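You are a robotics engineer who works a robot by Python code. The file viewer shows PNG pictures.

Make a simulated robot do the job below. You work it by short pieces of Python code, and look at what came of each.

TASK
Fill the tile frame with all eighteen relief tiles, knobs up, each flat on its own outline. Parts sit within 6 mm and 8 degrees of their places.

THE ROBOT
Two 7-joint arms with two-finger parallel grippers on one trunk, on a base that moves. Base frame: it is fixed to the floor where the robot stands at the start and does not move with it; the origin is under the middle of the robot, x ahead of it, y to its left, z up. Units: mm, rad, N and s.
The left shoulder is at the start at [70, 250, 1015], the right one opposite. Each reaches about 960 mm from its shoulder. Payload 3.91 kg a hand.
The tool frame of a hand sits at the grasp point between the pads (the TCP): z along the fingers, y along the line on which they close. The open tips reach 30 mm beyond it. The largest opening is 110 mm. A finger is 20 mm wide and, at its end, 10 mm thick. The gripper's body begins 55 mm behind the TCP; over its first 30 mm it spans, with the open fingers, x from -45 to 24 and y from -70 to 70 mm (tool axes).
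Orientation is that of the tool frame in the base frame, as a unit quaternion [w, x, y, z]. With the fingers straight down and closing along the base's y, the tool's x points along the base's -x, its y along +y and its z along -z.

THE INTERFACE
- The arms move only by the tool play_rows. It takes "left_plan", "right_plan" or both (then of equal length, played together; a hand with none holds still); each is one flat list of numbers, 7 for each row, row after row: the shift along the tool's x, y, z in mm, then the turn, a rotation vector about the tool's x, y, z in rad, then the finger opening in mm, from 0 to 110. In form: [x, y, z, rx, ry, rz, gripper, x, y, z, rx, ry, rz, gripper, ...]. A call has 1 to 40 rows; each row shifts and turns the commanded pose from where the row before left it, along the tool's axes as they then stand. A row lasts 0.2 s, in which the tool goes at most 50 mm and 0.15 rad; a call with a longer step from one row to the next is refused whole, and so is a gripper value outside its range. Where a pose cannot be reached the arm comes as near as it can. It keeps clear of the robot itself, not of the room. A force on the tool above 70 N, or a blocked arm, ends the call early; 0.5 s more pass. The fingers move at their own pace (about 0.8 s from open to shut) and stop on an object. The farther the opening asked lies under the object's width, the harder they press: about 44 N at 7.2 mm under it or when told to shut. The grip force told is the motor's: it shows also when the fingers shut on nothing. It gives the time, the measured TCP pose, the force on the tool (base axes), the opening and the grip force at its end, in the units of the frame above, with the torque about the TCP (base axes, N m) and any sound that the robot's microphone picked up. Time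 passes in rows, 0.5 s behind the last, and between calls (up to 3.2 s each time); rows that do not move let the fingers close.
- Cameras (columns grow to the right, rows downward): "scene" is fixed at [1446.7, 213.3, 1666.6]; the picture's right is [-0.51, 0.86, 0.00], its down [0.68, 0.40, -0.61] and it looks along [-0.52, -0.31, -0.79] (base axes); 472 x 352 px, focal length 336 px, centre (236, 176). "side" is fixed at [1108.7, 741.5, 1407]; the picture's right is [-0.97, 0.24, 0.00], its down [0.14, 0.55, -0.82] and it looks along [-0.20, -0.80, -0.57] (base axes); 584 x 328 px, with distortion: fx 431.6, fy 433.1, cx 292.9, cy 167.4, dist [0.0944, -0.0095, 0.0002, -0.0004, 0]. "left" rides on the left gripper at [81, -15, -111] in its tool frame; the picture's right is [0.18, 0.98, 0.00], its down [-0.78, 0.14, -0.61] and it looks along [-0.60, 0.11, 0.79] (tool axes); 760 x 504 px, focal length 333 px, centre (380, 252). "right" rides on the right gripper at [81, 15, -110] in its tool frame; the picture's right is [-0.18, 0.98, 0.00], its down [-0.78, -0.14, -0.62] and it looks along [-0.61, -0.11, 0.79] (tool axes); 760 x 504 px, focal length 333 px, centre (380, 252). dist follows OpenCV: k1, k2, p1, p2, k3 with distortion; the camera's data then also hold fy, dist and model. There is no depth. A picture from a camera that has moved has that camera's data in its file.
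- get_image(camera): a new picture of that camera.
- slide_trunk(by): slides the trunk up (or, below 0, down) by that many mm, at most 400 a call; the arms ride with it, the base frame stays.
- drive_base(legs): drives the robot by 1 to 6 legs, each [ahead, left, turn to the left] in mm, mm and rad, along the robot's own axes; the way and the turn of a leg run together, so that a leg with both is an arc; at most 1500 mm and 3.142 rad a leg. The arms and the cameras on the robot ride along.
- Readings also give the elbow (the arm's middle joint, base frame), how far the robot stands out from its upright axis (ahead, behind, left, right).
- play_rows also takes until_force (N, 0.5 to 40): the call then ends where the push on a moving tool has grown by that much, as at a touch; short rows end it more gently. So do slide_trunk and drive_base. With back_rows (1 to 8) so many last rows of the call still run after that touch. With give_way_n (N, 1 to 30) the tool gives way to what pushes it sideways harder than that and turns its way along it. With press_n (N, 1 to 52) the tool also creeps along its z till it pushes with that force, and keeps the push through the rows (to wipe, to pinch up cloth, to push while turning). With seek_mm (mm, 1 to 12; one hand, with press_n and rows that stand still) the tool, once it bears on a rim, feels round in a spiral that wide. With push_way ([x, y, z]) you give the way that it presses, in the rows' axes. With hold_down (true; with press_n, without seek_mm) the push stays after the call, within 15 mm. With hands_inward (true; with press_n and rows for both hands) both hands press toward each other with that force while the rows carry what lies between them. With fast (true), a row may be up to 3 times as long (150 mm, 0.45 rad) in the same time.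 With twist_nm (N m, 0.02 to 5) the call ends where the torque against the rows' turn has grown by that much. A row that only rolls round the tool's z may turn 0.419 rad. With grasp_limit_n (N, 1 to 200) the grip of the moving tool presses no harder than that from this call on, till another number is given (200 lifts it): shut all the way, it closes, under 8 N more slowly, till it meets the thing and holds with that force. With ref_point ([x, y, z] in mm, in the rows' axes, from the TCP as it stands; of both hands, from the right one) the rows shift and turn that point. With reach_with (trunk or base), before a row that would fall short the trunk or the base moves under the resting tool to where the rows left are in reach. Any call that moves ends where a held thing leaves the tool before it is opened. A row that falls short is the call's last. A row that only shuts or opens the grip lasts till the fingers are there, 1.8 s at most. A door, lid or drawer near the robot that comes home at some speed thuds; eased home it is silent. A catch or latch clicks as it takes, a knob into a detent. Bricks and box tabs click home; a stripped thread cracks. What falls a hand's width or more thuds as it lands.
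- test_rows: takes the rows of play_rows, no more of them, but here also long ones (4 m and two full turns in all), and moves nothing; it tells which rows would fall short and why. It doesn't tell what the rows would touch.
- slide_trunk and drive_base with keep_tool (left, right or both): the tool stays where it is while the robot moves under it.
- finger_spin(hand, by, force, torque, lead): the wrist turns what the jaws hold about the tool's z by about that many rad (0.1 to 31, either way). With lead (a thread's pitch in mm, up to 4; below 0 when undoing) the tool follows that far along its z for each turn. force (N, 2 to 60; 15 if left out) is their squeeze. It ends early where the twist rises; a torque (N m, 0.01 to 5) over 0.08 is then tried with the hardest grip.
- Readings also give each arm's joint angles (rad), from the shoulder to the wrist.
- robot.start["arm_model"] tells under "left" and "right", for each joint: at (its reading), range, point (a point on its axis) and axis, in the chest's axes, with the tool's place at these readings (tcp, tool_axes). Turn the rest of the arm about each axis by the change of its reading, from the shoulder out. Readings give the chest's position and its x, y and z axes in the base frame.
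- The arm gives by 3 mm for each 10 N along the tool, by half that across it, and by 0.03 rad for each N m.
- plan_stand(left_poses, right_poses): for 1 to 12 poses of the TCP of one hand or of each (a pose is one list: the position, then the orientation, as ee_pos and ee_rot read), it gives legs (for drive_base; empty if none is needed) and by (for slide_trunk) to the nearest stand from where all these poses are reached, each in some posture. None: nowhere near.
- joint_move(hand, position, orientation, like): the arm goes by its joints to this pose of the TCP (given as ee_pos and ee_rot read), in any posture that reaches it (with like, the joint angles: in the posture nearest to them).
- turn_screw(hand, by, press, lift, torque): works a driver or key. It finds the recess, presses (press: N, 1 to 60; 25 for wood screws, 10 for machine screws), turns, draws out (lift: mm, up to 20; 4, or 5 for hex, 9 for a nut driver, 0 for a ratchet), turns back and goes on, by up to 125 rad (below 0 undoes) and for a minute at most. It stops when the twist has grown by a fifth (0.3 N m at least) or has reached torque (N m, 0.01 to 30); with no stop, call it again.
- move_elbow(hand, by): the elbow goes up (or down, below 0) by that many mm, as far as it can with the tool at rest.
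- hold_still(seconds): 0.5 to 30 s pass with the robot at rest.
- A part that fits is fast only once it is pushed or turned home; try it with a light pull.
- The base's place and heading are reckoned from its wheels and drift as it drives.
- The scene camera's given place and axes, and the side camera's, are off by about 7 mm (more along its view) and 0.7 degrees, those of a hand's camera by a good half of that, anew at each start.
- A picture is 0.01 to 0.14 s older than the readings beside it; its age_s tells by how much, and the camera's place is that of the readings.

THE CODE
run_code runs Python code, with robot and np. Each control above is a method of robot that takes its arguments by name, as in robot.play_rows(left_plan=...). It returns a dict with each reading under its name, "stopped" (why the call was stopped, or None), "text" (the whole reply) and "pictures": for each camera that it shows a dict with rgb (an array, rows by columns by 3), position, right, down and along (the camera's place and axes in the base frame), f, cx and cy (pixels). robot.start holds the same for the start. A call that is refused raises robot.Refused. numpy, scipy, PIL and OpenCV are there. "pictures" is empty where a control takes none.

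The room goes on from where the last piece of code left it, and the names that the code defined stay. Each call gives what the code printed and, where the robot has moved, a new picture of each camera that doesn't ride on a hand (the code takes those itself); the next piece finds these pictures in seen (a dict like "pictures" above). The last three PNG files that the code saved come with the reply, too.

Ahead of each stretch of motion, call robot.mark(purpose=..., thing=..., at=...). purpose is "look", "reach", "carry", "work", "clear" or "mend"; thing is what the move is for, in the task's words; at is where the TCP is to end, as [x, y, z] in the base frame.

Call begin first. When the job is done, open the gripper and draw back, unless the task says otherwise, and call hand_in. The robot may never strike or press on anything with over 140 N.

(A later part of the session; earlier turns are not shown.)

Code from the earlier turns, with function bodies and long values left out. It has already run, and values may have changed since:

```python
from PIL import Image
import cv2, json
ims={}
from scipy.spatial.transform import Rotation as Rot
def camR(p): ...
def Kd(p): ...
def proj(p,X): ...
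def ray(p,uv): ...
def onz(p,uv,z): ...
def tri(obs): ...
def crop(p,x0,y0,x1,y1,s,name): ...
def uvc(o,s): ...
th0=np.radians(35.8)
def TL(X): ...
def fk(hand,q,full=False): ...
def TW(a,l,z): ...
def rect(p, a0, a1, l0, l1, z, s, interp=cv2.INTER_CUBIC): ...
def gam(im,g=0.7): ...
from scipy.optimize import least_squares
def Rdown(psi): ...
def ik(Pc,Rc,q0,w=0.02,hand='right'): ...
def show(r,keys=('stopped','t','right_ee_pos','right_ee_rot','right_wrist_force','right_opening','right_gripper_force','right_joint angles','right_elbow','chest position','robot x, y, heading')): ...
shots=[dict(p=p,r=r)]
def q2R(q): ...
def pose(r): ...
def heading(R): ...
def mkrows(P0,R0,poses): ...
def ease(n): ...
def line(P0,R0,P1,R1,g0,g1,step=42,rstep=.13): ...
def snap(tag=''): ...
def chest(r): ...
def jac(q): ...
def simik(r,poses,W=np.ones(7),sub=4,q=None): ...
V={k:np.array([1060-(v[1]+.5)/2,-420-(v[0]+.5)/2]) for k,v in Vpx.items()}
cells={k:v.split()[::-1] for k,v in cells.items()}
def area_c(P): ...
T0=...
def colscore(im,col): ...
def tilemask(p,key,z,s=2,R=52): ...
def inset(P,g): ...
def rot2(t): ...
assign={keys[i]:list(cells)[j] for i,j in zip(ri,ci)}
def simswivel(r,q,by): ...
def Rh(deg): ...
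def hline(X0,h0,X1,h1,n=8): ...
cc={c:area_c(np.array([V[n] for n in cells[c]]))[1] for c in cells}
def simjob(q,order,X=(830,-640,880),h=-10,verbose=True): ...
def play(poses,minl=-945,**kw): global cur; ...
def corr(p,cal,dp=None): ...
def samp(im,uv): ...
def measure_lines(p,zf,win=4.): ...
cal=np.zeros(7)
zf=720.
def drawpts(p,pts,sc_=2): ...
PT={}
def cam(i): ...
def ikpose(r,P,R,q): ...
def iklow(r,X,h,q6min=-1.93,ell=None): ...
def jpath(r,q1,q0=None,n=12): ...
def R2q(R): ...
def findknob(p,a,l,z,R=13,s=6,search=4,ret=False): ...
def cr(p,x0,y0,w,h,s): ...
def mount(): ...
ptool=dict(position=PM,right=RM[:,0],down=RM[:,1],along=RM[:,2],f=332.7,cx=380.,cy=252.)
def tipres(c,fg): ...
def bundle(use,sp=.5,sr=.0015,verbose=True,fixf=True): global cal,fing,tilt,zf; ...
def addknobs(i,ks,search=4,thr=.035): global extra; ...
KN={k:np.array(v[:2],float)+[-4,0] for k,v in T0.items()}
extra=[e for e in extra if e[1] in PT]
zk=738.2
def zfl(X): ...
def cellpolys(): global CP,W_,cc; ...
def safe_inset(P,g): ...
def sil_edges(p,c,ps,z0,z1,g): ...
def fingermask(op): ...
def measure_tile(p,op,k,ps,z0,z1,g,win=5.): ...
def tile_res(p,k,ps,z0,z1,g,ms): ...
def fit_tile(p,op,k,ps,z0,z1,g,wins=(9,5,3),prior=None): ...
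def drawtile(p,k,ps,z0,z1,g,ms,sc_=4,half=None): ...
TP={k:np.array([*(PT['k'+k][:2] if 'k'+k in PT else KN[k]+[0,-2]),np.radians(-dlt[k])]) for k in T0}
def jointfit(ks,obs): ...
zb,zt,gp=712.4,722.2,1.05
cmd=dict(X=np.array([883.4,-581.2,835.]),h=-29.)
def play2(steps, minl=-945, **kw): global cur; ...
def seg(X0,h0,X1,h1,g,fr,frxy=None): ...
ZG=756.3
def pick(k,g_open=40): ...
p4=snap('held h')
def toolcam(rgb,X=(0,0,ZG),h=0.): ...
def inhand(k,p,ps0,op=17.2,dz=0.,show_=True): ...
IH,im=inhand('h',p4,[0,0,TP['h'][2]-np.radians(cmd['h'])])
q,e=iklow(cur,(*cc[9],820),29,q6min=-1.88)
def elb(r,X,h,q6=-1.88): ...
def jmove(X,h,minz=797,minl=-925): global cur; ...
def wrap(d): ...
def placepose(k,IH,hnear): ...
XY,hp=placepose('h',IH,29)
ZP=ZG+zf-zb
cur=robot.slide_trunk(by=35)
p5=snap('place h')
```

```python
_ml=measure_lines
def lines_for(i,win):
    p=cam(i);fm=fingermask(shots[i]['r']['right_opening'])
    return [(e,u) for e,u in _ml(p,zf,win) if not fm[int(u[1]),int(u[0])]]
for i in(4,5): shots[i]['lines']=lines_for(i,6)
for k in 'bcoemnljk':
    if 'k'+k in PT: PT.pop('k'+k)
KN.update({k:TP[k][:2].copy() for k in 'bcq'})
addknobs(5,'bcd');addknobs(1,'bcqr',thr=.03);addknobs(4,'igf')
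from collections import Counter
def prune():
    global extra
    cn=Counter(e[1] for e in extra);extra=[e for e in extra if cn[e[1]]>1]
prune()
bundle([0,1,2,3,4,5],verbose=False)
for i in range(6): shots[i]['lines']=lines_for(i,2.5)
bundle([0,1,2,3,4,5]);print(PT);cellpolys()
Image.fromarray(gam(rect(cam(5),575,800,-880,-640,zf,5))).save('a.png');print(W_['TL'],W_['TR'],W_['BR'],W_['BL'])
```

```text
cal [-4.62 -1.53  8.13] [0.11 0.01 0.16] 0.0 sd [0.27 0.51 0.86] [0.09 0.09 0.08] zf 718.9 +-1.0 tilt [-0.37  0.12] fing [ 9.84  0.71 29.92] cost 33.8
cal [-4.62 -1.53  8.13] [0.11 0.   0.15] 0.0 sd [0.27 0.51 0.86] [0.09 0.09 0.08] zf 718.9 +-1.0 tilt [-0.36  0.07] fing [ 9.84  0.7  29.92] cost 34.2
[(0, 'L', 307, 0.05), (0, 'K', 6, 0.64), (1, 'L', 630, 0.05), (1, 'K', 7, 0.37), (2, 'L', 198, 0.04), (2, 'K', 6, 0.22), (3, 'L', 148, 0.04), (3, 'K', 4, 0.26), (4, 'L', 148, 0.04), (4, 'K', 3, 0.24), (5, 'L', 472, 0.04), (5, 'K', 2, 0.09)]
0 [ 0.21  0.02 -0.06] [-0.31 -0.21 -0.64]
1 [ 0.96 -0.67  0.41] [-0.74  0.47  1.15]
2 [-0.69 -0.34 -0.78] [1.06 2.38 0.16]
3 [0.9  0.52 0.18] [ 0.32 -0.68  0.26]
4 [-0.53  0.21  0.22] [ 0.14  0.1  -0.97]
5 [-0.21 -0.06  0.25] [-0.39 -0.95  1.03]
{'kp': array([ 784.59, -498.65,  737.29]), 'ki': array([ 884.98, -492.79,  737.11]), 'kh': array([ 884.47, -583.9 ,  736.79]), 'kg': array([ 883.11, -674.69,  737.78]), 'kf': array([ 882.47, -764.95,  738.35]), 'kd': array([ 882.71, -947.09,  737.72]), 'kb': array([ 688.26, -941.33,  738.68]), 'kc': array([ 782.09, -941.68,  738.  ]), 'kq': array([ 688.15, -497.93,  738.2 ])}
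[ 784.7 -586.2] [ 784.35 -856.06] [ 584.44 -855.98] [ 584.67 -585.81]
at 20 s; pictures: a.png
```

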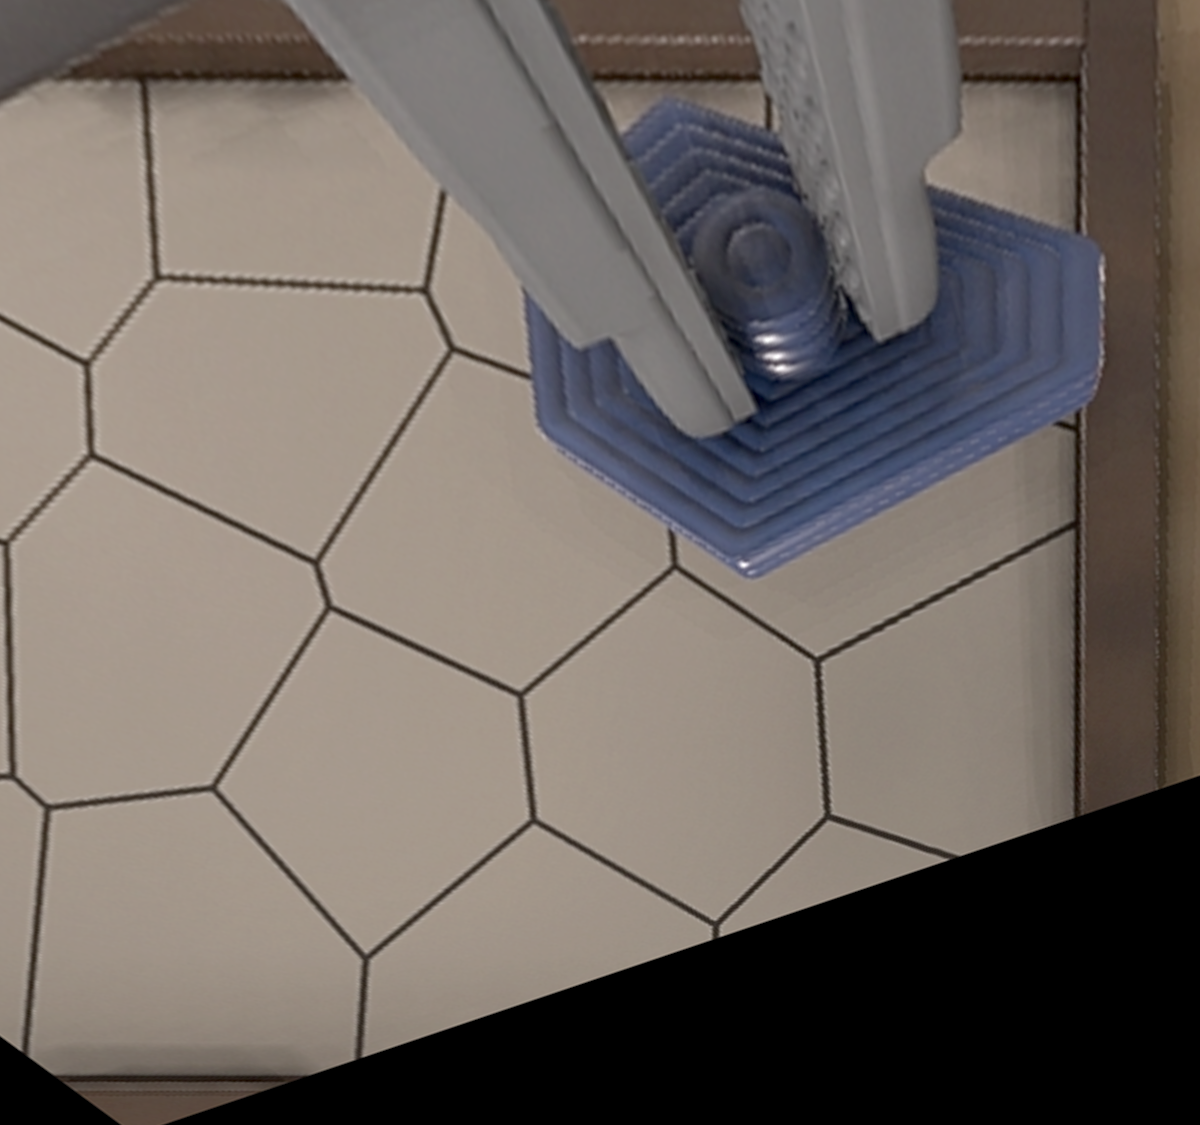

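```python
print('zf',zf,'zk',np.mean([v[2] for v in PT.values()]))
tilt=np.zeros(2);cellpolys()
zb,zt,zk=712.1,721.9,737.7
for k in TP: TP[k][:2]+=[.4,-.3]
placed={}   # key -> pose in the frame
def tcp_of(p):
    pc=corr(ptool,cal);R=camR(p).T@camR(pc);P=p['position']-R@pc['position'];return P,R
def locate(i,knobs=None,verbose=True):
    sh=shots[i];sh['dp']=np.zeros(6);op=sh['r']['right_opening'];fm=fingermask(op);kb=[]
    for it,win in enumerate((5,2.5)):
        p=cam(i);Ls=[(e,u) for e,u in _ml(p,zf,win) if not fm[int(u[1]),int(u[0])]]
        Ls=[(e,u) for e,u in Ls if not any(e[0] in cells[assign[k]] and e[1] in cells[assign[k]] for k in placed)]
        if it==0 and knobs:
            for k,X0 in knobs.items():
                u=proj(p,TW(*X0))[0]
                if not(25<u[0]<735 and 20<u[1]<300) or fm[int(u[1])-10:int(u[1])+10,int(u[0])-10:int(u[0])+10].any():continue
                v=TW(*X0)-p['position']
                if np.hypot(v[0],v[1])>1.1*abs(v[2]):continue
                X,s_,r_=findknob(p,*X0,R=11,search=3)
                if s_>.035:kb.append((k,X0,proj(p,TW(*X))[0]))
        cnt=Counter(e for e,u in Ls)
        if Ls:
            Wa=np.array([TW(*V[e[0]],zf) for e,u in Ls]);Wb=np.array([TW(*V[e[1]],zf) for e,u in Ls]);U_=np.array([u for e,u in Ls]);w=np.array([min(1,(4/cnt[e])**.5) for e,u in Ls])
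        def f(dp):
            p=corr(sh['p'],cal,dp);res=[dp[:3]/.6,dp[3:]/.0013]
            if Ls:
                n=np.cross((Wa-p['position'])@camR(p).T,(Wb-p['position'])@camR(p).T);n/=np.linalg.norm(n[:,:2],axis=1,keepdims=True)
                res.append((n[:,0]*(U_[:,0]-380)+n[:,1]*(U_[:,1]-252)+n[:,2]*p['f'])*w/.2)
            for k,X0,u in kb:res.append((proj(p,TW(*X0))[0]-u)/.5)
            return np.concatenate(res)
        s=least_squares(f,sh['dp'],loss='cauchy',f_scale=2. if it else 6.,x_scale=[1,1,1,.002,.002,.002]);sh['dp']=s.x
    sh['lines']=Ls
    if verbose:print(' locate',len(Ls),'line pts on',len(cnt),'edges; knobs',[(k,(proj(cam(i),TW(*X0))[0]-u).round(1).tolist()) for k,X0,u in kb],'dp',s.x[:3],s.x[3:]*1000,'cost %.1f'%s.cost)
def tile_err(k,i,IH):
    P,R=tcp_of(cam(i));Rv=Rh(0);loc=Rv.T@(TW(IH[0],IH[1],zb)-TW(0,0,ZG));X=TL(P+R@loc)[0]
    h=np.degrees(heading(R)-th0);e=X[:2]-cc[assign[k]];eh=wrap(h+np.degrees(IH[2]))
    print(' tcp seen',TL(P)[0],'h %.2f'%h,'tilt',np.degrees(TL(R[:,2])[0,:2]),'cmd',cmd['X'],'%.2f'%cmd['h'],'| tile err',e,'%.2f deg'%eh,'bottom above floor %.1f'%(X[2]-zf))
    return e,eh,X[2]-zf
IH,im=inhand('h',p5,IH)
locate(5);e,eh,dz=tile_err('h',5,IH)
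bias=np.array([0,.3])
X1=np.r_[cmd['X'][:2]-e+bias,cmd['X'][2]-dz+13.5];h1=cmd['h']-eh
play2(seg(cmd['X'],cmd['h'],X1,h1,10,[.35,.8,1],[.6,1,1]))
p=snap('low h');i=len(shots)-1;IH2,im=inhand('h',p,IH);locate(i);e,eh,dz=tile_err('h',i,IH)
crop(p,200,0,600,330,3,'a.png')
```

```text
zf 718.9072936267268 zk 737.7687928479339
 inhand h [1.29 0.28] th -29.3 n 13 rms 0.33 | free z: [0.4  1.03] -29.2 dz 2.2 | knob [1.29 0.08] -0.005 [(1, 1, 0.8), (2, 2, 0.3), (3, 7, -0.0), (4, 3, 0.4)]
 locate 472 line pts on 32 edges; knobs [] dp [-0.23 -0.1   0.2 ] [-0.14 -1.08  1.05] cost 3.3
 tcp seen [ 701.13 -810.66  815.11] h 29.02 tilt [0.15 0.07] cmd [ 701.14 -810.21  815.  ] 29.01 | tile err [-0.1   0.92] -0.32 deg bottom above floor 52.0
 rows dt 1.0 stop None | tcp [ 701.7 -811.8  777.2] h 29.5 cmd [ 701.2 -810.8  776.5] F [0.6, 0.5, -1.0] open 17.2 30.4 | elbow [ 345. -925.  936.] pred [ 345. -906.  922.]
 inhand h [1.04 0.31] th -29.0 n 32 rms 0.30 | free z: [-0.17  1.54] -29.0 dz 3.3 | knob [ 1.04 -0.09] 0.003 [(1, 2, 0.5), (2, 19, 0.1), (3, 7, -0.1), (4, 4, 0.4)]
 locate 350 line pts on 28 edges; knobs [] dp [ 0.22 -0.3  -1.08] [ 0.71 -2.18  1.47] cost 7.0
 tcp seen [ 701.77 -812.01  776.81] h 29.56 tilt [ 0.02 -0.01] cmd [ 701.24 -810.83  776.49] 29.32 | tile err [ 0.44 -0.47] 0.22 deg bottom above floor 13.7
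at 21 s; pictures: scene, side, r.png, a.png
```

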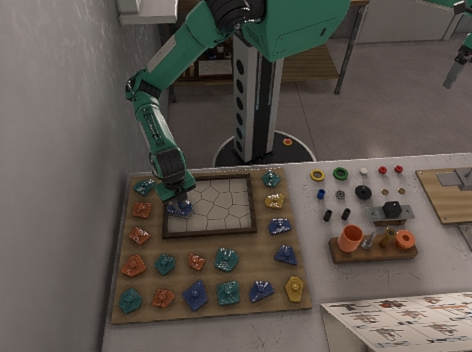

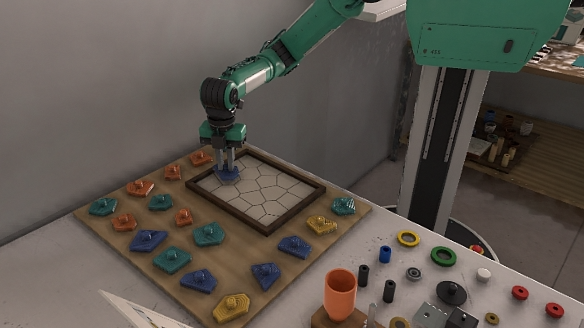

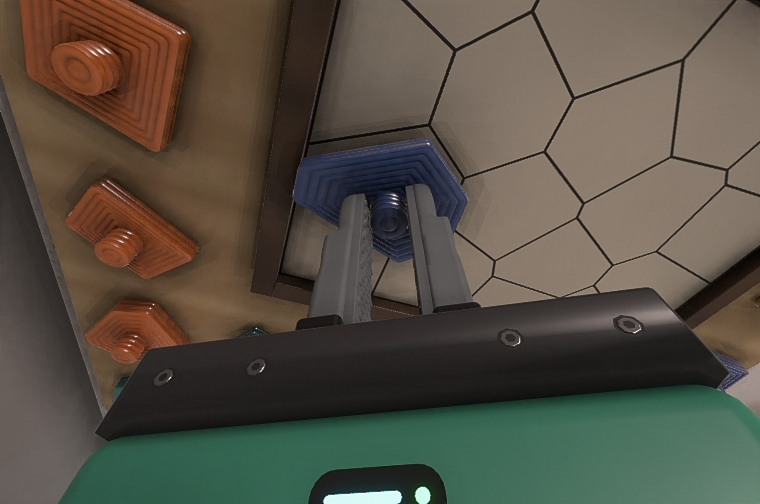

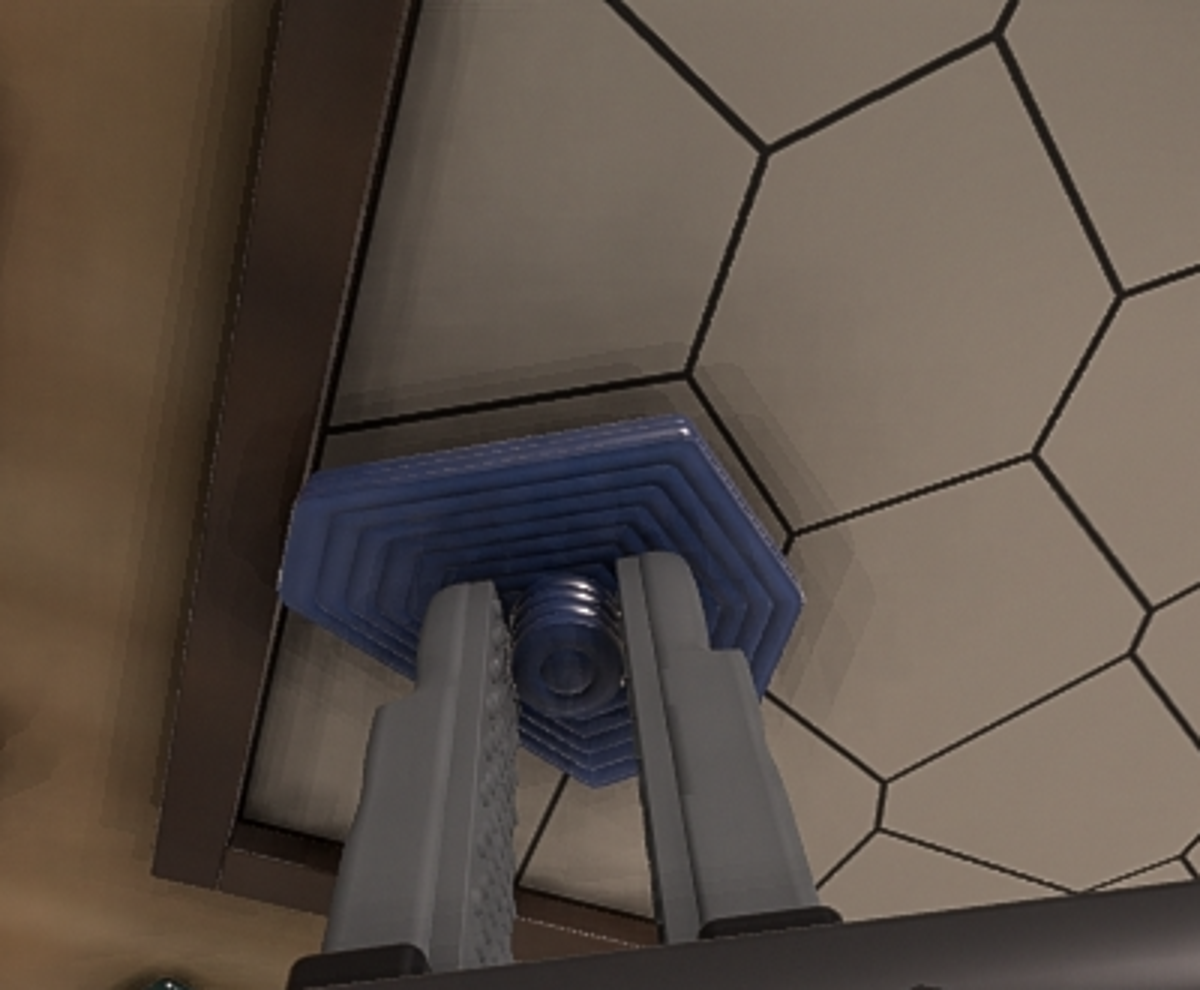

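```python
C,RC=chest(cur)
for s in shots:
    r_=s['r'];q=np.array(r_['right_joint angles']);C,RC=chest(r_);T,Rt,J,pts=jac(q)
    sh,el,wr=[TL(C+RC@pts[j])[0] for j in(1,3,5)];ax=(wr-sh)/np.linalg.norm(wr-sh);v=el-sh;v-=ax*(v@ax);dn=np.array([0,0,-1.]);dn-=ax*(dn@ax);dn/=np.linalg.norm(dn)
    n=np.linalg.svd(J)[2][-1];n*=np.sign((jac(q+1e-3*n)[3][3]-pts[3])[2])
    print(s.get('tag'),q,'model elbow',el.round(),'read',TL(r_['right_elbow'])[0].round(),'swivel %.1f'%np.degrees(np.arccos(v@dn/np.linalg.norm(v))),'rad %.0f'%np.linalg.norm(v),'null',n)
print(cur['text'])
def measure_tile(p,op,k,ps,z0,z1,g,win=5.):
    c=assign[k];col=T0[k][2];im=p['rgb'].astype(np.float32);fm=fingermask(op);out=[]
    for ei,(a,b,z,n) in enumerate(sil_edges(p,c,ps,z0,z1,g)):
        Ln=np.linalg.norm(b-a)
        if Ln<8:continue
        t=np.arange(3.5,Ln-3.4,1.5)/Ln;X=a+(b-a)*t[:,None];uv=proj(p,TW(X[:,0],X[:,1],np.full(len(t),z)))
        ue=proj(p,TW([a[0],b[0],a[0]+n[0]],[a[1],b[1],a[1]+n[1]],[z]*3));d=ue[1]-ue[0];d/=np.linalg.norm(d);nn=np.array([-d[1],d[0]])
        if nn@(ue[2]-ue[0])<0:nn=-nn
        W=win+4;s=np.arange(-W,W+.01,.25);G=uv[:,None,:]+s[None,:,None]*nn
        pr=np.maximum(0,sum(samp(im,G+d*o) for o in(-1.6,-.8,0,.8,1.6))/5)
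        for i in range(len(uv)):
            if G[i].min()<1 or G[i,:,0].max()>758 or G[i,:,1].max()>500:continue
            cs=colscore(pr[i],col);cum=np.r_[0,np.cumsum(cs)];jj=np.arange(15,len(s)-15)
            inn=(cum[jj-2]-cum[jj-14])/12;outr=(cum[jj+15]-cum[jj+3])/12;j0=np.argmax(inn-outr);j=jj[j0]
            if j0 in(0,len(jj)-1) or inn[j0]-outr[j0]<CD[col] or inn[j0]<CI[col]:continue
            gg=G[i,j-14:j+15].round().astype(int)
            if fm[gg[:,1],gg[:,0]].any():continue
            ci,co=pr[i,j-14:j-6].mean(0),pr[i,j+7:j+15].mean(0)
            uo=co/np.linalg.norm(co);w=ci-uo*(ci@uo);u=pr[i]@w/(ci@w)
            jj=np.arange(j-7,j+8);cr_=jj[(u[jj]>.5)&(u[jj+1]<=.5)]
            if len(cr_)!=1:continue
            j=cr_[0];s0=s[j]+.25*(u[j]-.5)/(u[j]-u[j+1]);out.append((ei,uv[i]+nn*s0))
    return out
CD=dict(B=.4,T=.4,O=.35,Y=.3);CI=dict(B=.1,T=.1,O=-.3,Y=-.6)
pics=[]
for i in(4,5,6):
    ps,im=inhand('h',shots[i]['p'],[1,0,np.radians(-29)]);pics.append(im)
for k in 'bc':
    ps,ms,e=fit_tile(cam(5),17.2,k,TP[k],zb,zt,gp);print(k,ps[:2],np.degrees(ps[2]),len(ms),e);pics.append(drawtile(cam(5),k,ps,zb,zt,gp,ms));TP[k]=ps
ps,ms,e=fit_tile(cam(1),110,'q',TP['q'],zb,zt,gp);print('q',ps[:2],np.degrees(ps[2]),len(ms),e);pics.append(drawtile(cam(1),'q',ps,zb,zt,gp,ms));TP['q']=ps
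Image.fromarray(np.vstack([np.hstack(pics[:3]),np.hstack(pics[3:])])).save('a.png')
```

```text
None [ 1.77  0.83 -1.14  2.03  1.98 -2.01  1.32] model elbow [ 715. -771. 1242.] read [ 712. -775. 1240.] swivel 76.4 rad 315 null [ 0.54  0.17 -0.68  0.    0.15  0.39 -0.19]
over1 [ 1.65  1.55 -1.45  2.44  1.72 -1.7   1.12] model elbow [ 540. -980. 1182.] read [ 542. -980. 1182.] swivel 85.3 rad 353 null [ 0.7   0.   -0.71  0.    0.    0.02 -0.  ]
over2 [ 1.41  1.23 -1.61  1.92  1.45 -1.41  1.14] model elbow [ 640. -899. 1153.] read [ 641. -898. 1153.] swivel 94.0 rad 303 null [ 0.62 -0.01 -0.74  0.    0.14  0.22  0.03]
hov h [ 0.5   0.75 -0.31  1.63  0.86 -1.88  1.23] model elbow [ 603. -805.  926.] read [ 606. -803.  927.] swivel 48.2 rad 266 null [ 0.18  0.41 -0.56  0.    0.5   0.35  0.32]
held h [ 0.53  0.82 -0.4   1.63  0.93 -1.83  1.27] model elbow [ 609. -822.  944.] read [ 610. -822.  948.] swivel 53.7 rad 266 null [ 0.24  0.39 -0.6   0.    0.47  0.36  0.28]
place h [-0.44  0.67  0.56  2.01  0.81 -1.82 -0.18] model elbow [ 351. -913.  928.] read [ 351. -911.  931.] swivel 52.5 rad 314 null [-0.39  0.48 -0.17  0.    0.45  0.45  0.43]
low h [-0.48  0.69  0.49  1.95  0.81 -1.69 -0.18] model elbow [ 347. -922.  937.] read [ 345. -925.  936.] swivel 57.4 rad 306 null [-0.35  0.51 -0.21  0.    0.43  0.45  0.43]
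t: 21.4
left_ee_pos: [520.2, 334.5, 1158.2]
left_ee_rot: [-0.001, -0.506, 0.863, 0.0]
left_wrist_force: [1.0, 0.3, -0.4]
left_wrist_torque: [0.03, 0.03, -0.01]
left_opening: 110.2
left_gripper_force: 0.0
left_joint angles: [1.478, 0.63, -1.082, 1.775, 1.581, -2.011, 1.129]
left_elbow: [183.9, 335.8, 1189.0]
right_ee_pos: [1044.0, -247.9, 777.2]
right_ee_rot: [-0.001, -0.54, 0.842, 0.0]
right_wrist_force: [0.6, 0.5, -1.0]
right_wrist_torque: [0.01, 0.01, -0.03]
right_opening: 17.2
right_gripper_force: 30.4
right_joint angles: [-0.478, 0.695, 0.487, 1.948, 0.808, -1.691, -0.178]
right_elbow: [821.2, -548.0, 936.2]
right joints allow a turn about the tool's z of: [3.665, -3.142]
trunk travel left (down, up): [-648.0, 292.0]
robot x, y, heading: [394.4, -242.1, 1.063]
stands out: [621.0, 290.0, 554.0, 623.0]
chest position: [400.2, -245.0, 1212.9]
chest axes: [[0.4884, 0.8726, -0.0026], [-0.8726, 0.4884, 0.0009], [0.002, 0.0018, 1.0]]
stops so far: 1
 inhand h [ 1.05 -0.2 ] th -29.1 n 61 rms 0.38 | free z: [2.3  0.02] -29.1 dz -3.5 | knob [ 1.65 -0.2 ] 0.001 [(1, 18, -0.1), (2, 35, 0.0), (3, 6, -1.2), (5, 2, -0.2)]
 inhand h [1.18 0.01] th -29.3 n 76 rms 0.24 | free z: [ 1.63 -0.16] -29.3 dz -1.3 | knob [1.18 0.01] -0.003 [(1, 18, -0.2), (2, 35, 0.0), (3, 7, -0.3), (4, 14, -0.2), (5, 2, -0.6)]
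 inhand h [ 1.09 -0.08] th -29.2 n 76 rms 0.21 | free z: [ 1.43 -0.23] -29.1 dz -0.9 | knob [ 1.09 -0.08] 0.004 [(1, 18, -0.2), (2, 35, 0.0), (3, 7, -0.4), (4, 14, -0.1), (5, 2, -0.5)]
b [ 689.59 -942.53] -11.433511744808904 86 0.3045807652981482
c [ 783.34 -941.66] -216.19902538382192 103 0.4870279819663166
q [ 691.75 -498.42] -168.32647921693032 102 0.7406821050802397
at 21 s; pictures: a.png
```

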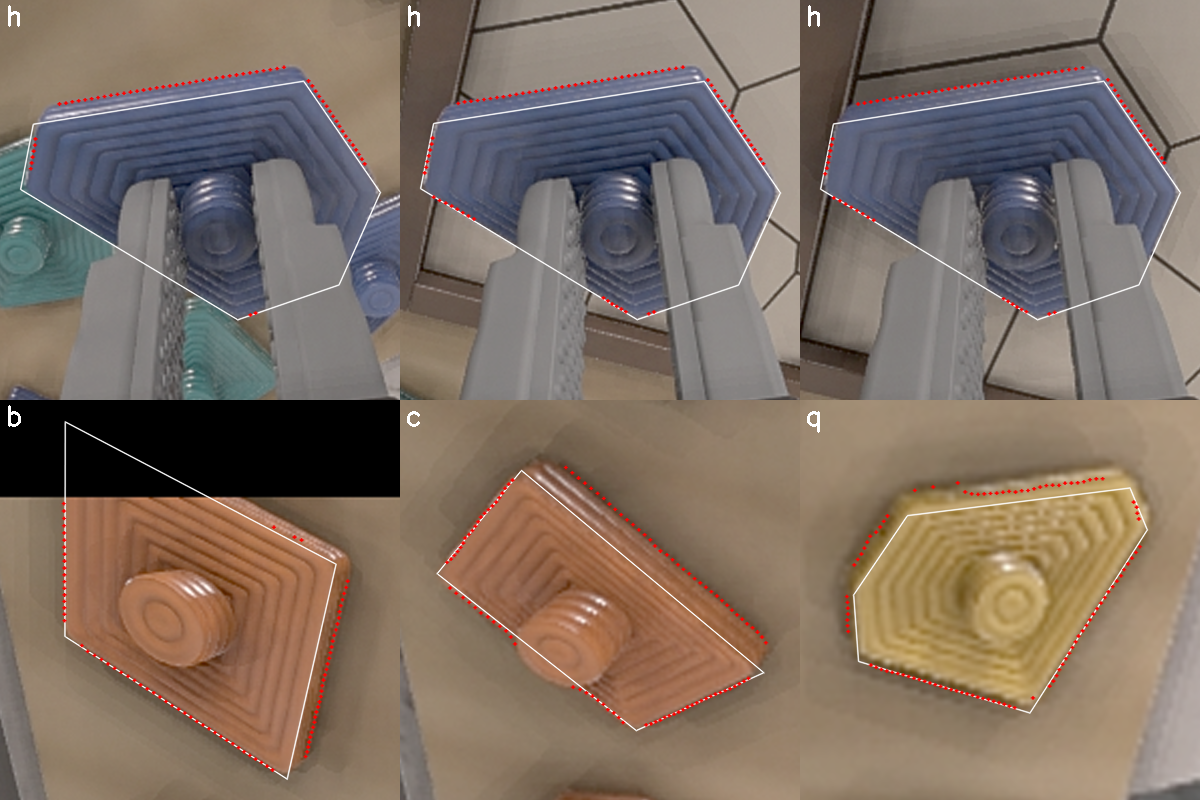

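```python
def swing(r,q,deg):
    C,RC=chest(r);T,Rt,J,pts=jac(q);sh,el,wr=[TL(C+RC@pts[j])[0] for j in(1,3,5)];ax=(wr-sh)/np.linalg.norm(wr-sh)
    c=[sh+Rot.from_rotvec(ax*np.radians(s*deg)).apply(el-sh) for s in(1,-1)];return max(c,key=lambda v:v[2])
for dzc in(0,30,55):
    r_=dict(cur);r_['chest position']=list(np.array(cur['chest position'])+[0,0,dzc]);r_['right_ee_pos']=list(np.array(cur['right_ee_pos'])+[0,0,dzc])
    print(dzc,[(c,int(swing(r_,iklow(r_,(*cc[c],815),0,q6min=-1.87)[0],20)[1])) for c in(1,4,8,9,11,12,13,15,16,17)],[(k,round(float(iklow(r_,(*TP[k][:2],ZG),0)[0][3]),2),round(iklow(r_,(*TP[k][:2],ZG),0)[1])) for k in 'jklo'])
IH=np.array([1.15,-.1,np.radians(-29.2)])
e,eh,dz=tile_err('h',6,IH)
def lower(e,eh,dz,bias=(0,0),over=2.5):
    X1=np.r_[cmd['X'][:2]-e+bias,cmd['X'][2]-dz-over];h1=cmd['h']-eh
    z0=cmd['X'][2];fr=np.array([1.2,3.5,7.5,11.5,dz,dz+over])/(dz+over)
    zoff=TL(pose(cur)[0])[0][2]-dz
    play2(seg(cmd['X'],cmd['h'],X1,h1,10,fr,[1]*6),until_force=4,minl=-955)
    print(' height over floor by reading %.1f'%(TL(pose(cur)[0])[0][2]-zoff))
lower(e,eh,dz,(0,.1))
p=snap('down h');i=len(shots)-1;locate(i);tile_err('h',i,IH);print(cur['right_joint angles'])
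crop(p,260,80,520,280,5,'a.png')
```

```text
0 [(1, -903), (4, -952), (8, -963), (9, -965), (11, -955), (12, -966), (13, -967), (15, -950), (16, -965), (17, -963)] [('j', 0.47, 0), ('k', 0.8, 0), ('l', 0.96, 0), ('o', 0.94, 0)]
30 [(1, -884), (4, -925), (8, -936), (9, -936), (11, -932), (12, -938), (13, -937), (15, -928), (16, -935), (17, -929)] [('j', 0.24, 0), ('k', 0.71, 0), ('l', 0.89, 0), ('o', 0.86, 0)]
55 [(1, -860), (4, -894), (8, -905), (9, -904), (11, -903), (12, -903), (13, -902), (15, -899), (16, -898), (17, -888)] [('j', 0.11, 7), ('k', 0.61, 0), ('l', 0.81, 0), ('o', 0.78, 0)]
 tcp seen [ 701.77 -812.01  776.81] h 29.56 tilt [ 0.02 -0.01] cmd [ 701.24 -810.83  776.49] 29.32 | tile err [ 0.5  -0.87] 0.36 deg bottom above floor 13.7
 rows dt 1.7 stop stopped in row 6 (right hand): the force on the tool changed by as much as was asked; the commanded pose now lies on the row's line, as far along as the tool got | tcp [ 701.6 -810.2  764.5] h 28.9 cmd [ 700.7 -809.9  760.3] F [-0.4, 0.3, -0.2] open 17.2 30.5 | elbow [ 347. -919.  933.] pred [ 344. -917.  933.]
 height over floor by reading 1.0
 locate 297 line pts on 22 edges; knobs [] dp [ 0.9  -1.04 -1.12] [ 1.1  -2.05  0.53] cost 7.9
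 tcp seen [ 701.39 -810.78  764.92] h 29.04 tilt [-0.06 -0.11] cmd [ 701.63 -810.2   764.5 ] 28.88 | tile err [0.07 0.28] -0.16 deg bottom above floor 1.8
[-0.473, 0.686, 0.466, 1.929, 0.789, -1.669, -0.176]
at 23 s; pictures: scene, side, r.png, a.png
```

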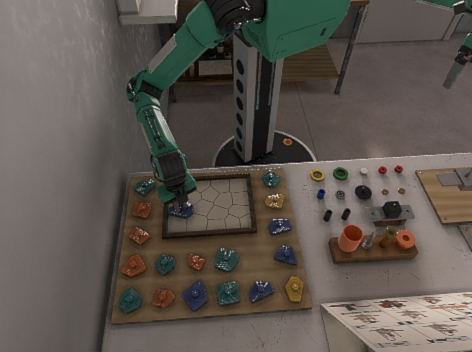

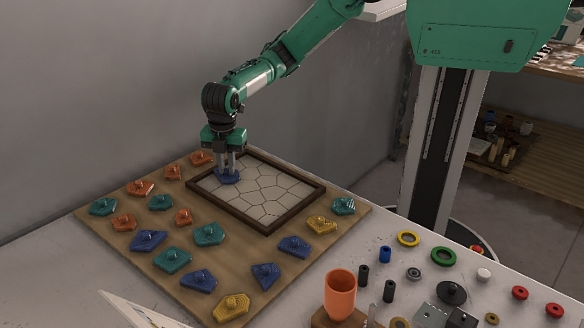

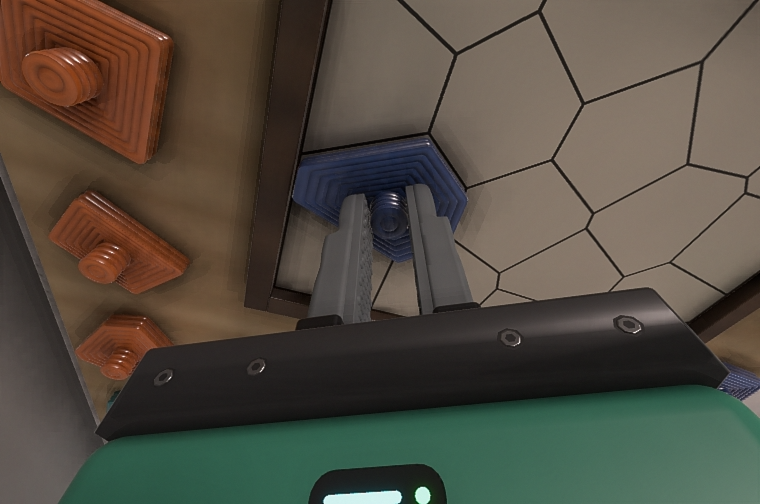

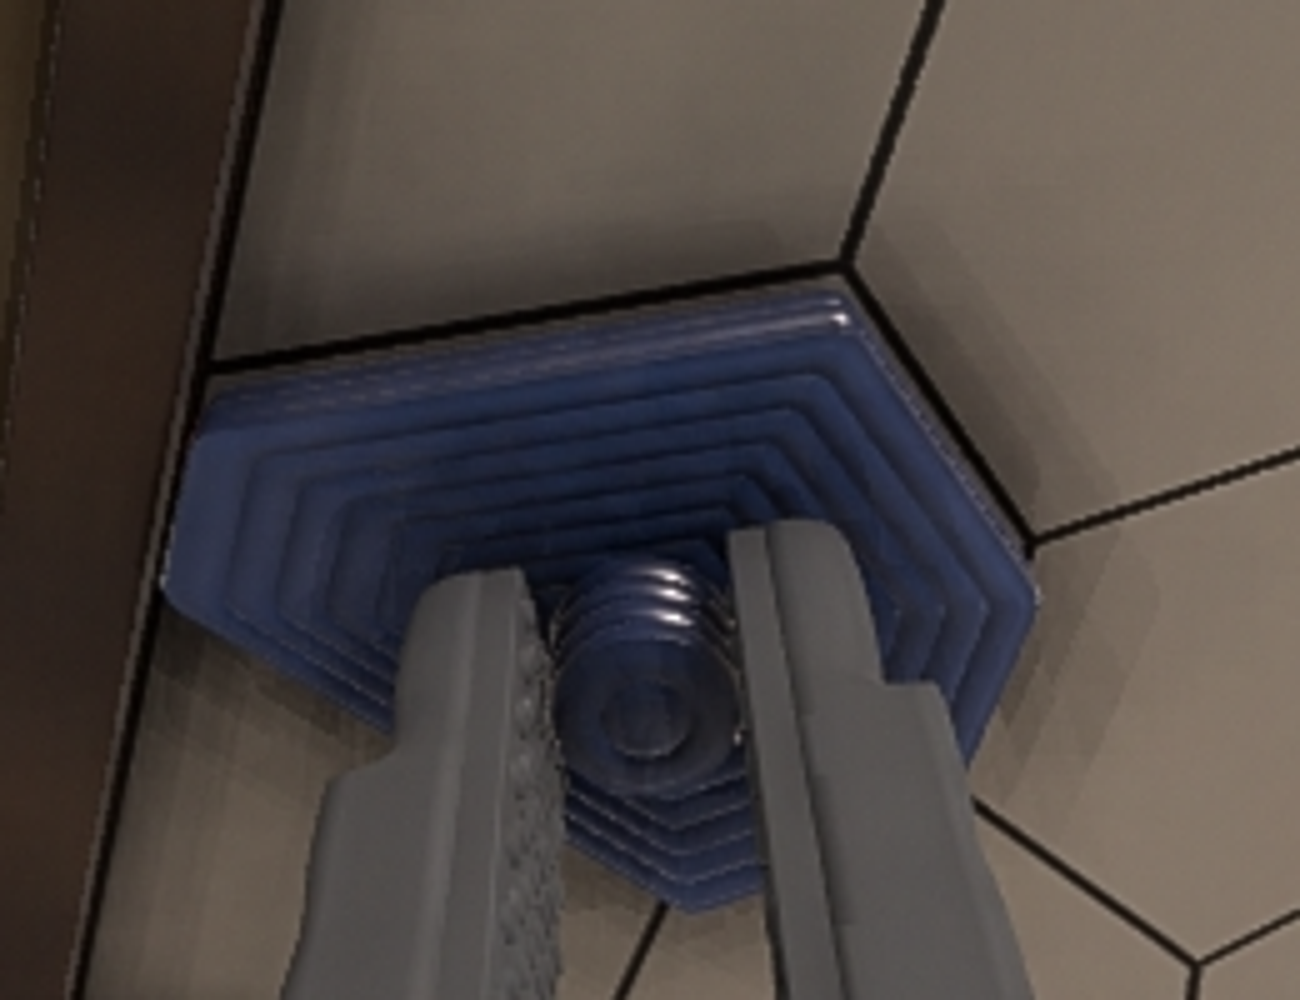

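```python
GO=32
robot.mark(purpose='clear',thing='blue relief tile',at=[float(x) for x in TW(*cmd['X'][:2],806)])
play2([(cmd['X'],cmd['h'],GO)],minl=-955)
cur=robot.slide_trunk(by=42);show(cur,('stopped','chest position','right_opening'));cmd['X']=cmd['X']+[0,0,42]
placed['h']=np.r_[cc[9],0]
p=snap('rel h');i=len(shots)-1;locate(i)
def check(k,i,draw=True):
    op=shots[i]['r']['right_opening'];z0=zf-.3
    ps,ms,e=fit_tile(cam(i),op,k,placed[k],z0,z0+zt-zb,gp,wins=(6,3))
    X,s_,r_=findknob(cam(i),*ps[:2],zk+z0-zb,search=4)
    print(' placed',k,'off',ps[:2]-cc[assign[k]],'%.1f deg'%np.degrees(ps[2]),'n',len(ms),'rms %.2f'%e,'knob off',X[:2]-cc[assign[k]],round(s_,3))
    return ps,X,s_,drawtile(cam(i),k,ps,z0,z0+zt-zb,gp,ms)
ps,X,s_,im=check('h',i);Image.fromarray(im).save('a.png')
rcc=corr(ims['right'],cal);print('wall on floor',TL(onz(rcc,[[330,208],[50,0],[190,105]],0)))
TLT=0.
def Rh(deg,t=None): return Rdown(th0+np.radians(deg))@Rot.from_rotvec([0,-np.radians(TLT if t is None else t),0]).as_matrix()
for k in 'jekl':
    for si in(0,2):
        ps,ms,e=fit_tile(cam(si),shots[si]['r']['right_opening'],k,TP[k],zb,zt,gp);print(k,si,ps[:2],np.degrees(ps[2]).round(1),len(ms),round(e,2));TP[k]=ps
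TLT=10;q,e=iklow(cur,(982,-935,825),-90,q6min=-1.87);print(q,e);print(jpath(cur,q).round());print(iklow(cur,(982,-942,ZG),-90,q6min=-1.87));TLT=0
```

```text
rows dt 0.5 stop None | tcp [ 701.7 -810.5  764.4] h 28.9 cmd [ 701.6 -810.2  764.5] F [-0.8, 0.4, -0.1] open 31.9 0.0 | elbow [ 347. -919.  933.] pred [ 346. -918.  934.]
  stopped None
  chest position [399.4, -244.9, 1254.3]
  right_opening 31.9
  elbowTL [[ 345.33 -915.47  977.4 ]] tcpTL [[ 699.48 -810.62  807.8 ]]
 locate 406 line pts on 29 edges; knobs [] dp [ 0.52 -1.51  0.48] [ 0.96 -0.11  0.11] cost 5.8
 placed h off [ 0.43 -0.31] 0.3 deg n 106 rms 0.55 knob off [-0.17  1.49] 0.05
wall on floor [[  506.02 -1010.04     0.  ]
 [ -466.68 -1026.39     0.  ]
 [  -67.05 -1022.66     0.  ]]
j 0 [ 983.33 -947.75] -15.0 107 0.69
j 2 [ 982.76 -947.16] -15.1 104 1.34
e 0 [ 884.04 -856.87] -180.5 107 2.04
e 2 [ 883.49 -856.67] -181.9 89 0.44
k 0 [ 983.32 -857.14] -106.5 80 1.13
k 2 [ 982.46 -856.1 ] -107.2 95 1.28
l 0 [ 984.11 -765.87] -55.3 143 1.15
l 2 [ 984.72 -764.83] -54.8 74 0.38
[ 0.65  0.65  0.52  0.74 -0.05 -1.56  1.21] 0.006652600066149748
[[ 699. -812.  809.   nan  345. -918.  975.]
 [ 740. -836.  807.    4.  370. -905.  963.]
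 [ 778. -859.  807.    6.  397. -891.  955.]
 [ 812. -881.  807.    9.  424. -878.  949.]
 [ 841. -901.  809.   11.  452. -863.  946.]
 [ 868. -917.  810.   12.  480. -849.  947.]
 [ 891. -931.  812.   12.  508. -835.  951.]
 [ 912. -940.  814.   12.  535. -821.  958.]
 [ 932. -945.  815.   12.  562. -808.  968.]
 [ 949. -947.  818.   11.  588. -795.  981.]
 [ 966. -943.  821.   11.  612. -782.  997.]
 [ 981. -936.  826.   10.  635. -771. 1016.]]
(array([ 0.72,  0.67,  0.48,  0.44, -0.05, -1.31,  1.22]), np.float64(0.013332901835502689))
at 25 s; pictures: scene, side, r.png, a.png
```

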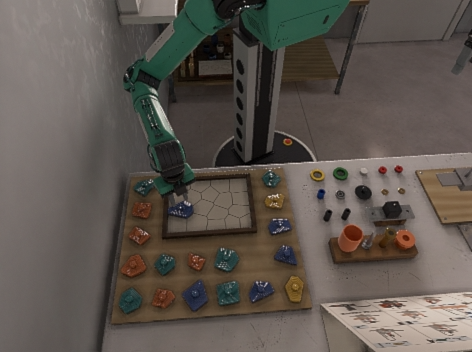

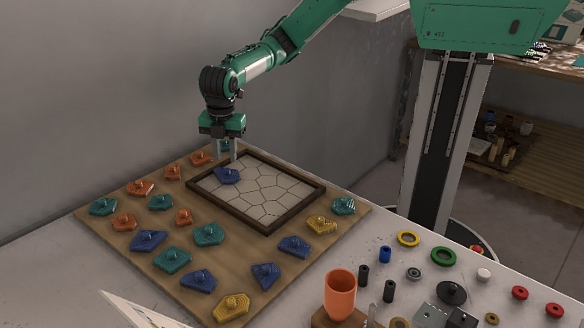

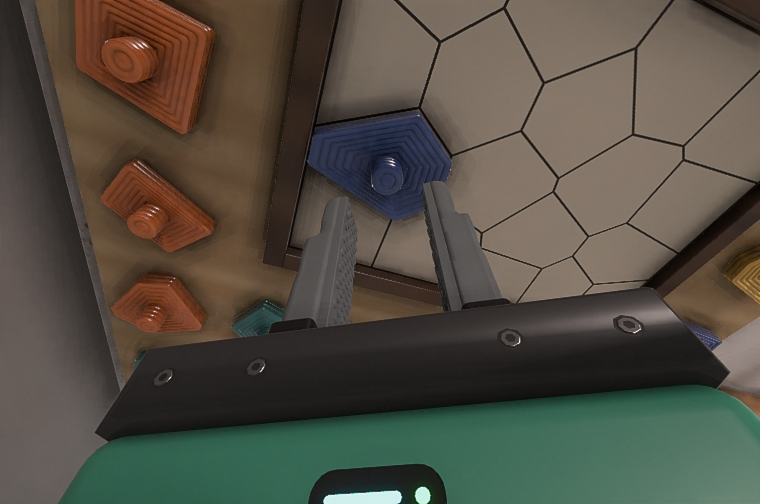

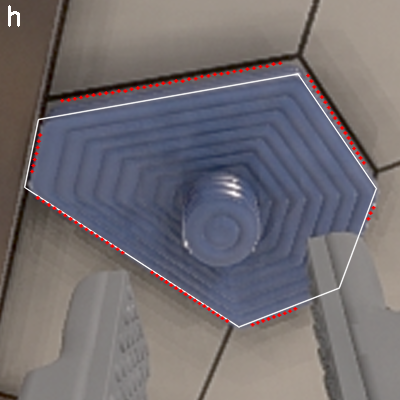

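```python
HP=np.array([[x,y,z] for x in(-28,24) for y in(-76,76) for z in(-55,-115)]+[[-47,y,z] for y in(-22,22) for z in(-50,-100)]+[[125,y,z] for y in(-12,42) for z in(-100,-150)],float)
def jpath(r,q1,q0=None,n=16):
    C,RC=chest(r);q0=np.array(r['right_joint angles']) if q0 is None else q0;out=[]
    for t in np.linspace(0,1,n):
        T,R,J,pts=jac(q0+(q1-q0)*t);Pw=C+RC@T;Rw=RC@R
        hl=min(TL(Pw+HP@Rw.T)[:,1].min(),TL(C+RC@pts[5])[0,1]-65)
        out.append(np.r_[TL(Pw)[0],np.degrees(np.arccos(min(1,-Rw[2,2]))),TL(C+RC@pts[3])[0],hl])
    return np.array(out)
def extra_lines():
    for ln in cur['text'].split('\n'):
        if not ln.startswith(('t:','left_','right_','trunk','robot x','stands','chest','stops so far','right joints allow','stopped in')): print('  >>',ln)
def jmove(X,h,minz=797,minl=-925,dry=False):
    global cur
    q,e=iklow(cur,X,h,q6min=-1.74)
    if e>1: raise RuntimeError('ik %.1f'%e)
    jp=jpath(cur,q)
    if abs(q[6]-cur['right_joint angles'][6])>4.3: raise RuntimeError('q7 wrap %s'%q)
    if dry or jp[:,5].min()<minl or jp[:,2].min()<minz or jp[:,6].min()<830 or jp[:,7].min()<-985: raise RuntimeError('path %s\n%s'%(q,jp.round()))
    t0=cur['t'];cur=robot.joint_move(hand='right',position=[float(x) for x in TW(*X)],orientation=R2q(Rh(h)),like=[float(x) for x in q])
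    P,R=pose(cur);cmd.update(X=np.array(X,float),h=h)
    print(' jm dt %.1f'%(cur['t']-t0),'stop',cur['stopped'],'| tcp',TL(P)[0].round(1),'cmd',np.round(X,1),'h %.1f'%np.degrees(heading(R)-th0),'open',cur['right_opening'],'| elbow',TL(cur['right_elbow'])[0].round(),'dq',np.abs(np.array(cur['right_joint angles'])-q).max().round(2),'sag',jp[:,2].min().round(),'hand l',jp[:,7].min().round())
    extra_lines()
    if cur['stopped']: raise RuntimeError('stopped')
NAME=dict(B='blue',T='teal',O='orange',Y='yellow')
def nm(k): return '%s relief tile (outline %d)'%(NAME[T0[k][2]],assign[k])
def goff(h): return -24*np.tan(np.radians(TLT))*np.array([np.cos(np.radians(h)),np.sin(np.radians(h))])
KB={}
def look(k):
    i=len(shots)-1;p=cam(i);op=cur['right_opening']
    X,s_,r_,o=findknob(p,*TP[k][:2],zk,R=16,search=6,ret=True)
    ps,ms,e=fit_tile(p,op,k,TP[k],zb,zt,gp);r=tile_res(p,k,ps,zb,zt,gp,ms);ei=np.array([m[0] for m in ms])
    print(' look',k,ps[:2],'th %.1f'%np.degrees(ps[2]),'n',len(ms),'rms %.2f'%e,'knob',X[:2],round(s_,3),'knob in tile',rot2(-ps[2])@(X[:2]-ps[:2]),[(int(e),int((ei==e).sum()),round(float(np.median(r[ei==e])),1)) for e in np.unique(ei)])
    TP[k]=ps;KB[k]=X[:2]
    return np.hstack([drawtile(p,k,ps,zb,zt,gp,ms),cv2.resize(o,(400,400))])
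def reach(k,h,tilt=0.,off=(0,0),z=825):
    global TLT
    TLT=tilt;XY=TP[k][:2]+goff(h)
    robot.mark(purpose='reach',thing=nm(k),at=[float(x) for x in TW(*XY,ZG)])
    jmove((*(XY+off),z),h,minz=788);snap('hov '+k);return look(k)
KOBS={};KP={}
def upd_knobs(i,ks=None):
    p=cam(i);fm=fingermask(shots[i]['r']['right_opening']);zkf=zk+zf-.3-zb
    for k in (ks or placed):
        X0=KP.get(k,np.r_[placed[k][:2],zkf]);u=proj(p,TW(*X0))[0]
        if not(25<u[0]<735 and 20<u[1]<300) or fm[int(u[1])-10:int(u[1])+10,int(u[0])-10:int(u[0])+10].any():continue
        v=TW(*X0)-p['position']
        if np.hypot(v[0],v[1])>1.1*abs(v[2]):continue
        X,s_,r_=findknob(p,*X0,R=12,search=2 if k in KP else 4)
        if s_<.035:continue
        KOBS.setdefault(k,[]).append((i,proj(p,TW(*X))[0]))
        f=lambda x:np.r_[np.concatenate([(proj(cam(j),TW(*x))[0]-u)/.6 for j,u in KOBS[k]]),(x[2]-zkf)/.7]
        KP[k]=least_squares(f,X,loss='soft_l1').x
upd_knobs(len(shots)-1)
for si in(0,2):
    ps,ms,e=fit_tile(cam(si),shots[si]['r']['right_opening'],'f',TP['f'],zb,zt,gp)
TP['f']=ps
Image.fromarray(reach('f',0)).save('a.png')
```

```text
jm dt 2.0 stop None | tcp [ 884.9 -766.4  823.9] cmd [ 884.4 -766.1  825. ] h -0.1 open 31.9 | elbow [ 523. -847.  968.] dq 0.01 sag 801.0 hand l -890.0
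 look f [ 882.97 -766.23] th 61.8 n 92 rms 0.88 knob [ 882.44 -765.95] 0.061 knob in tile [-0.   0.6] [(0, 21, 0.1), (1, 21, 1.7), (2, 18, 0.4), (3, 32, 0.2)]
at 27 s; pictures: scene, side, r.png, a.png
```

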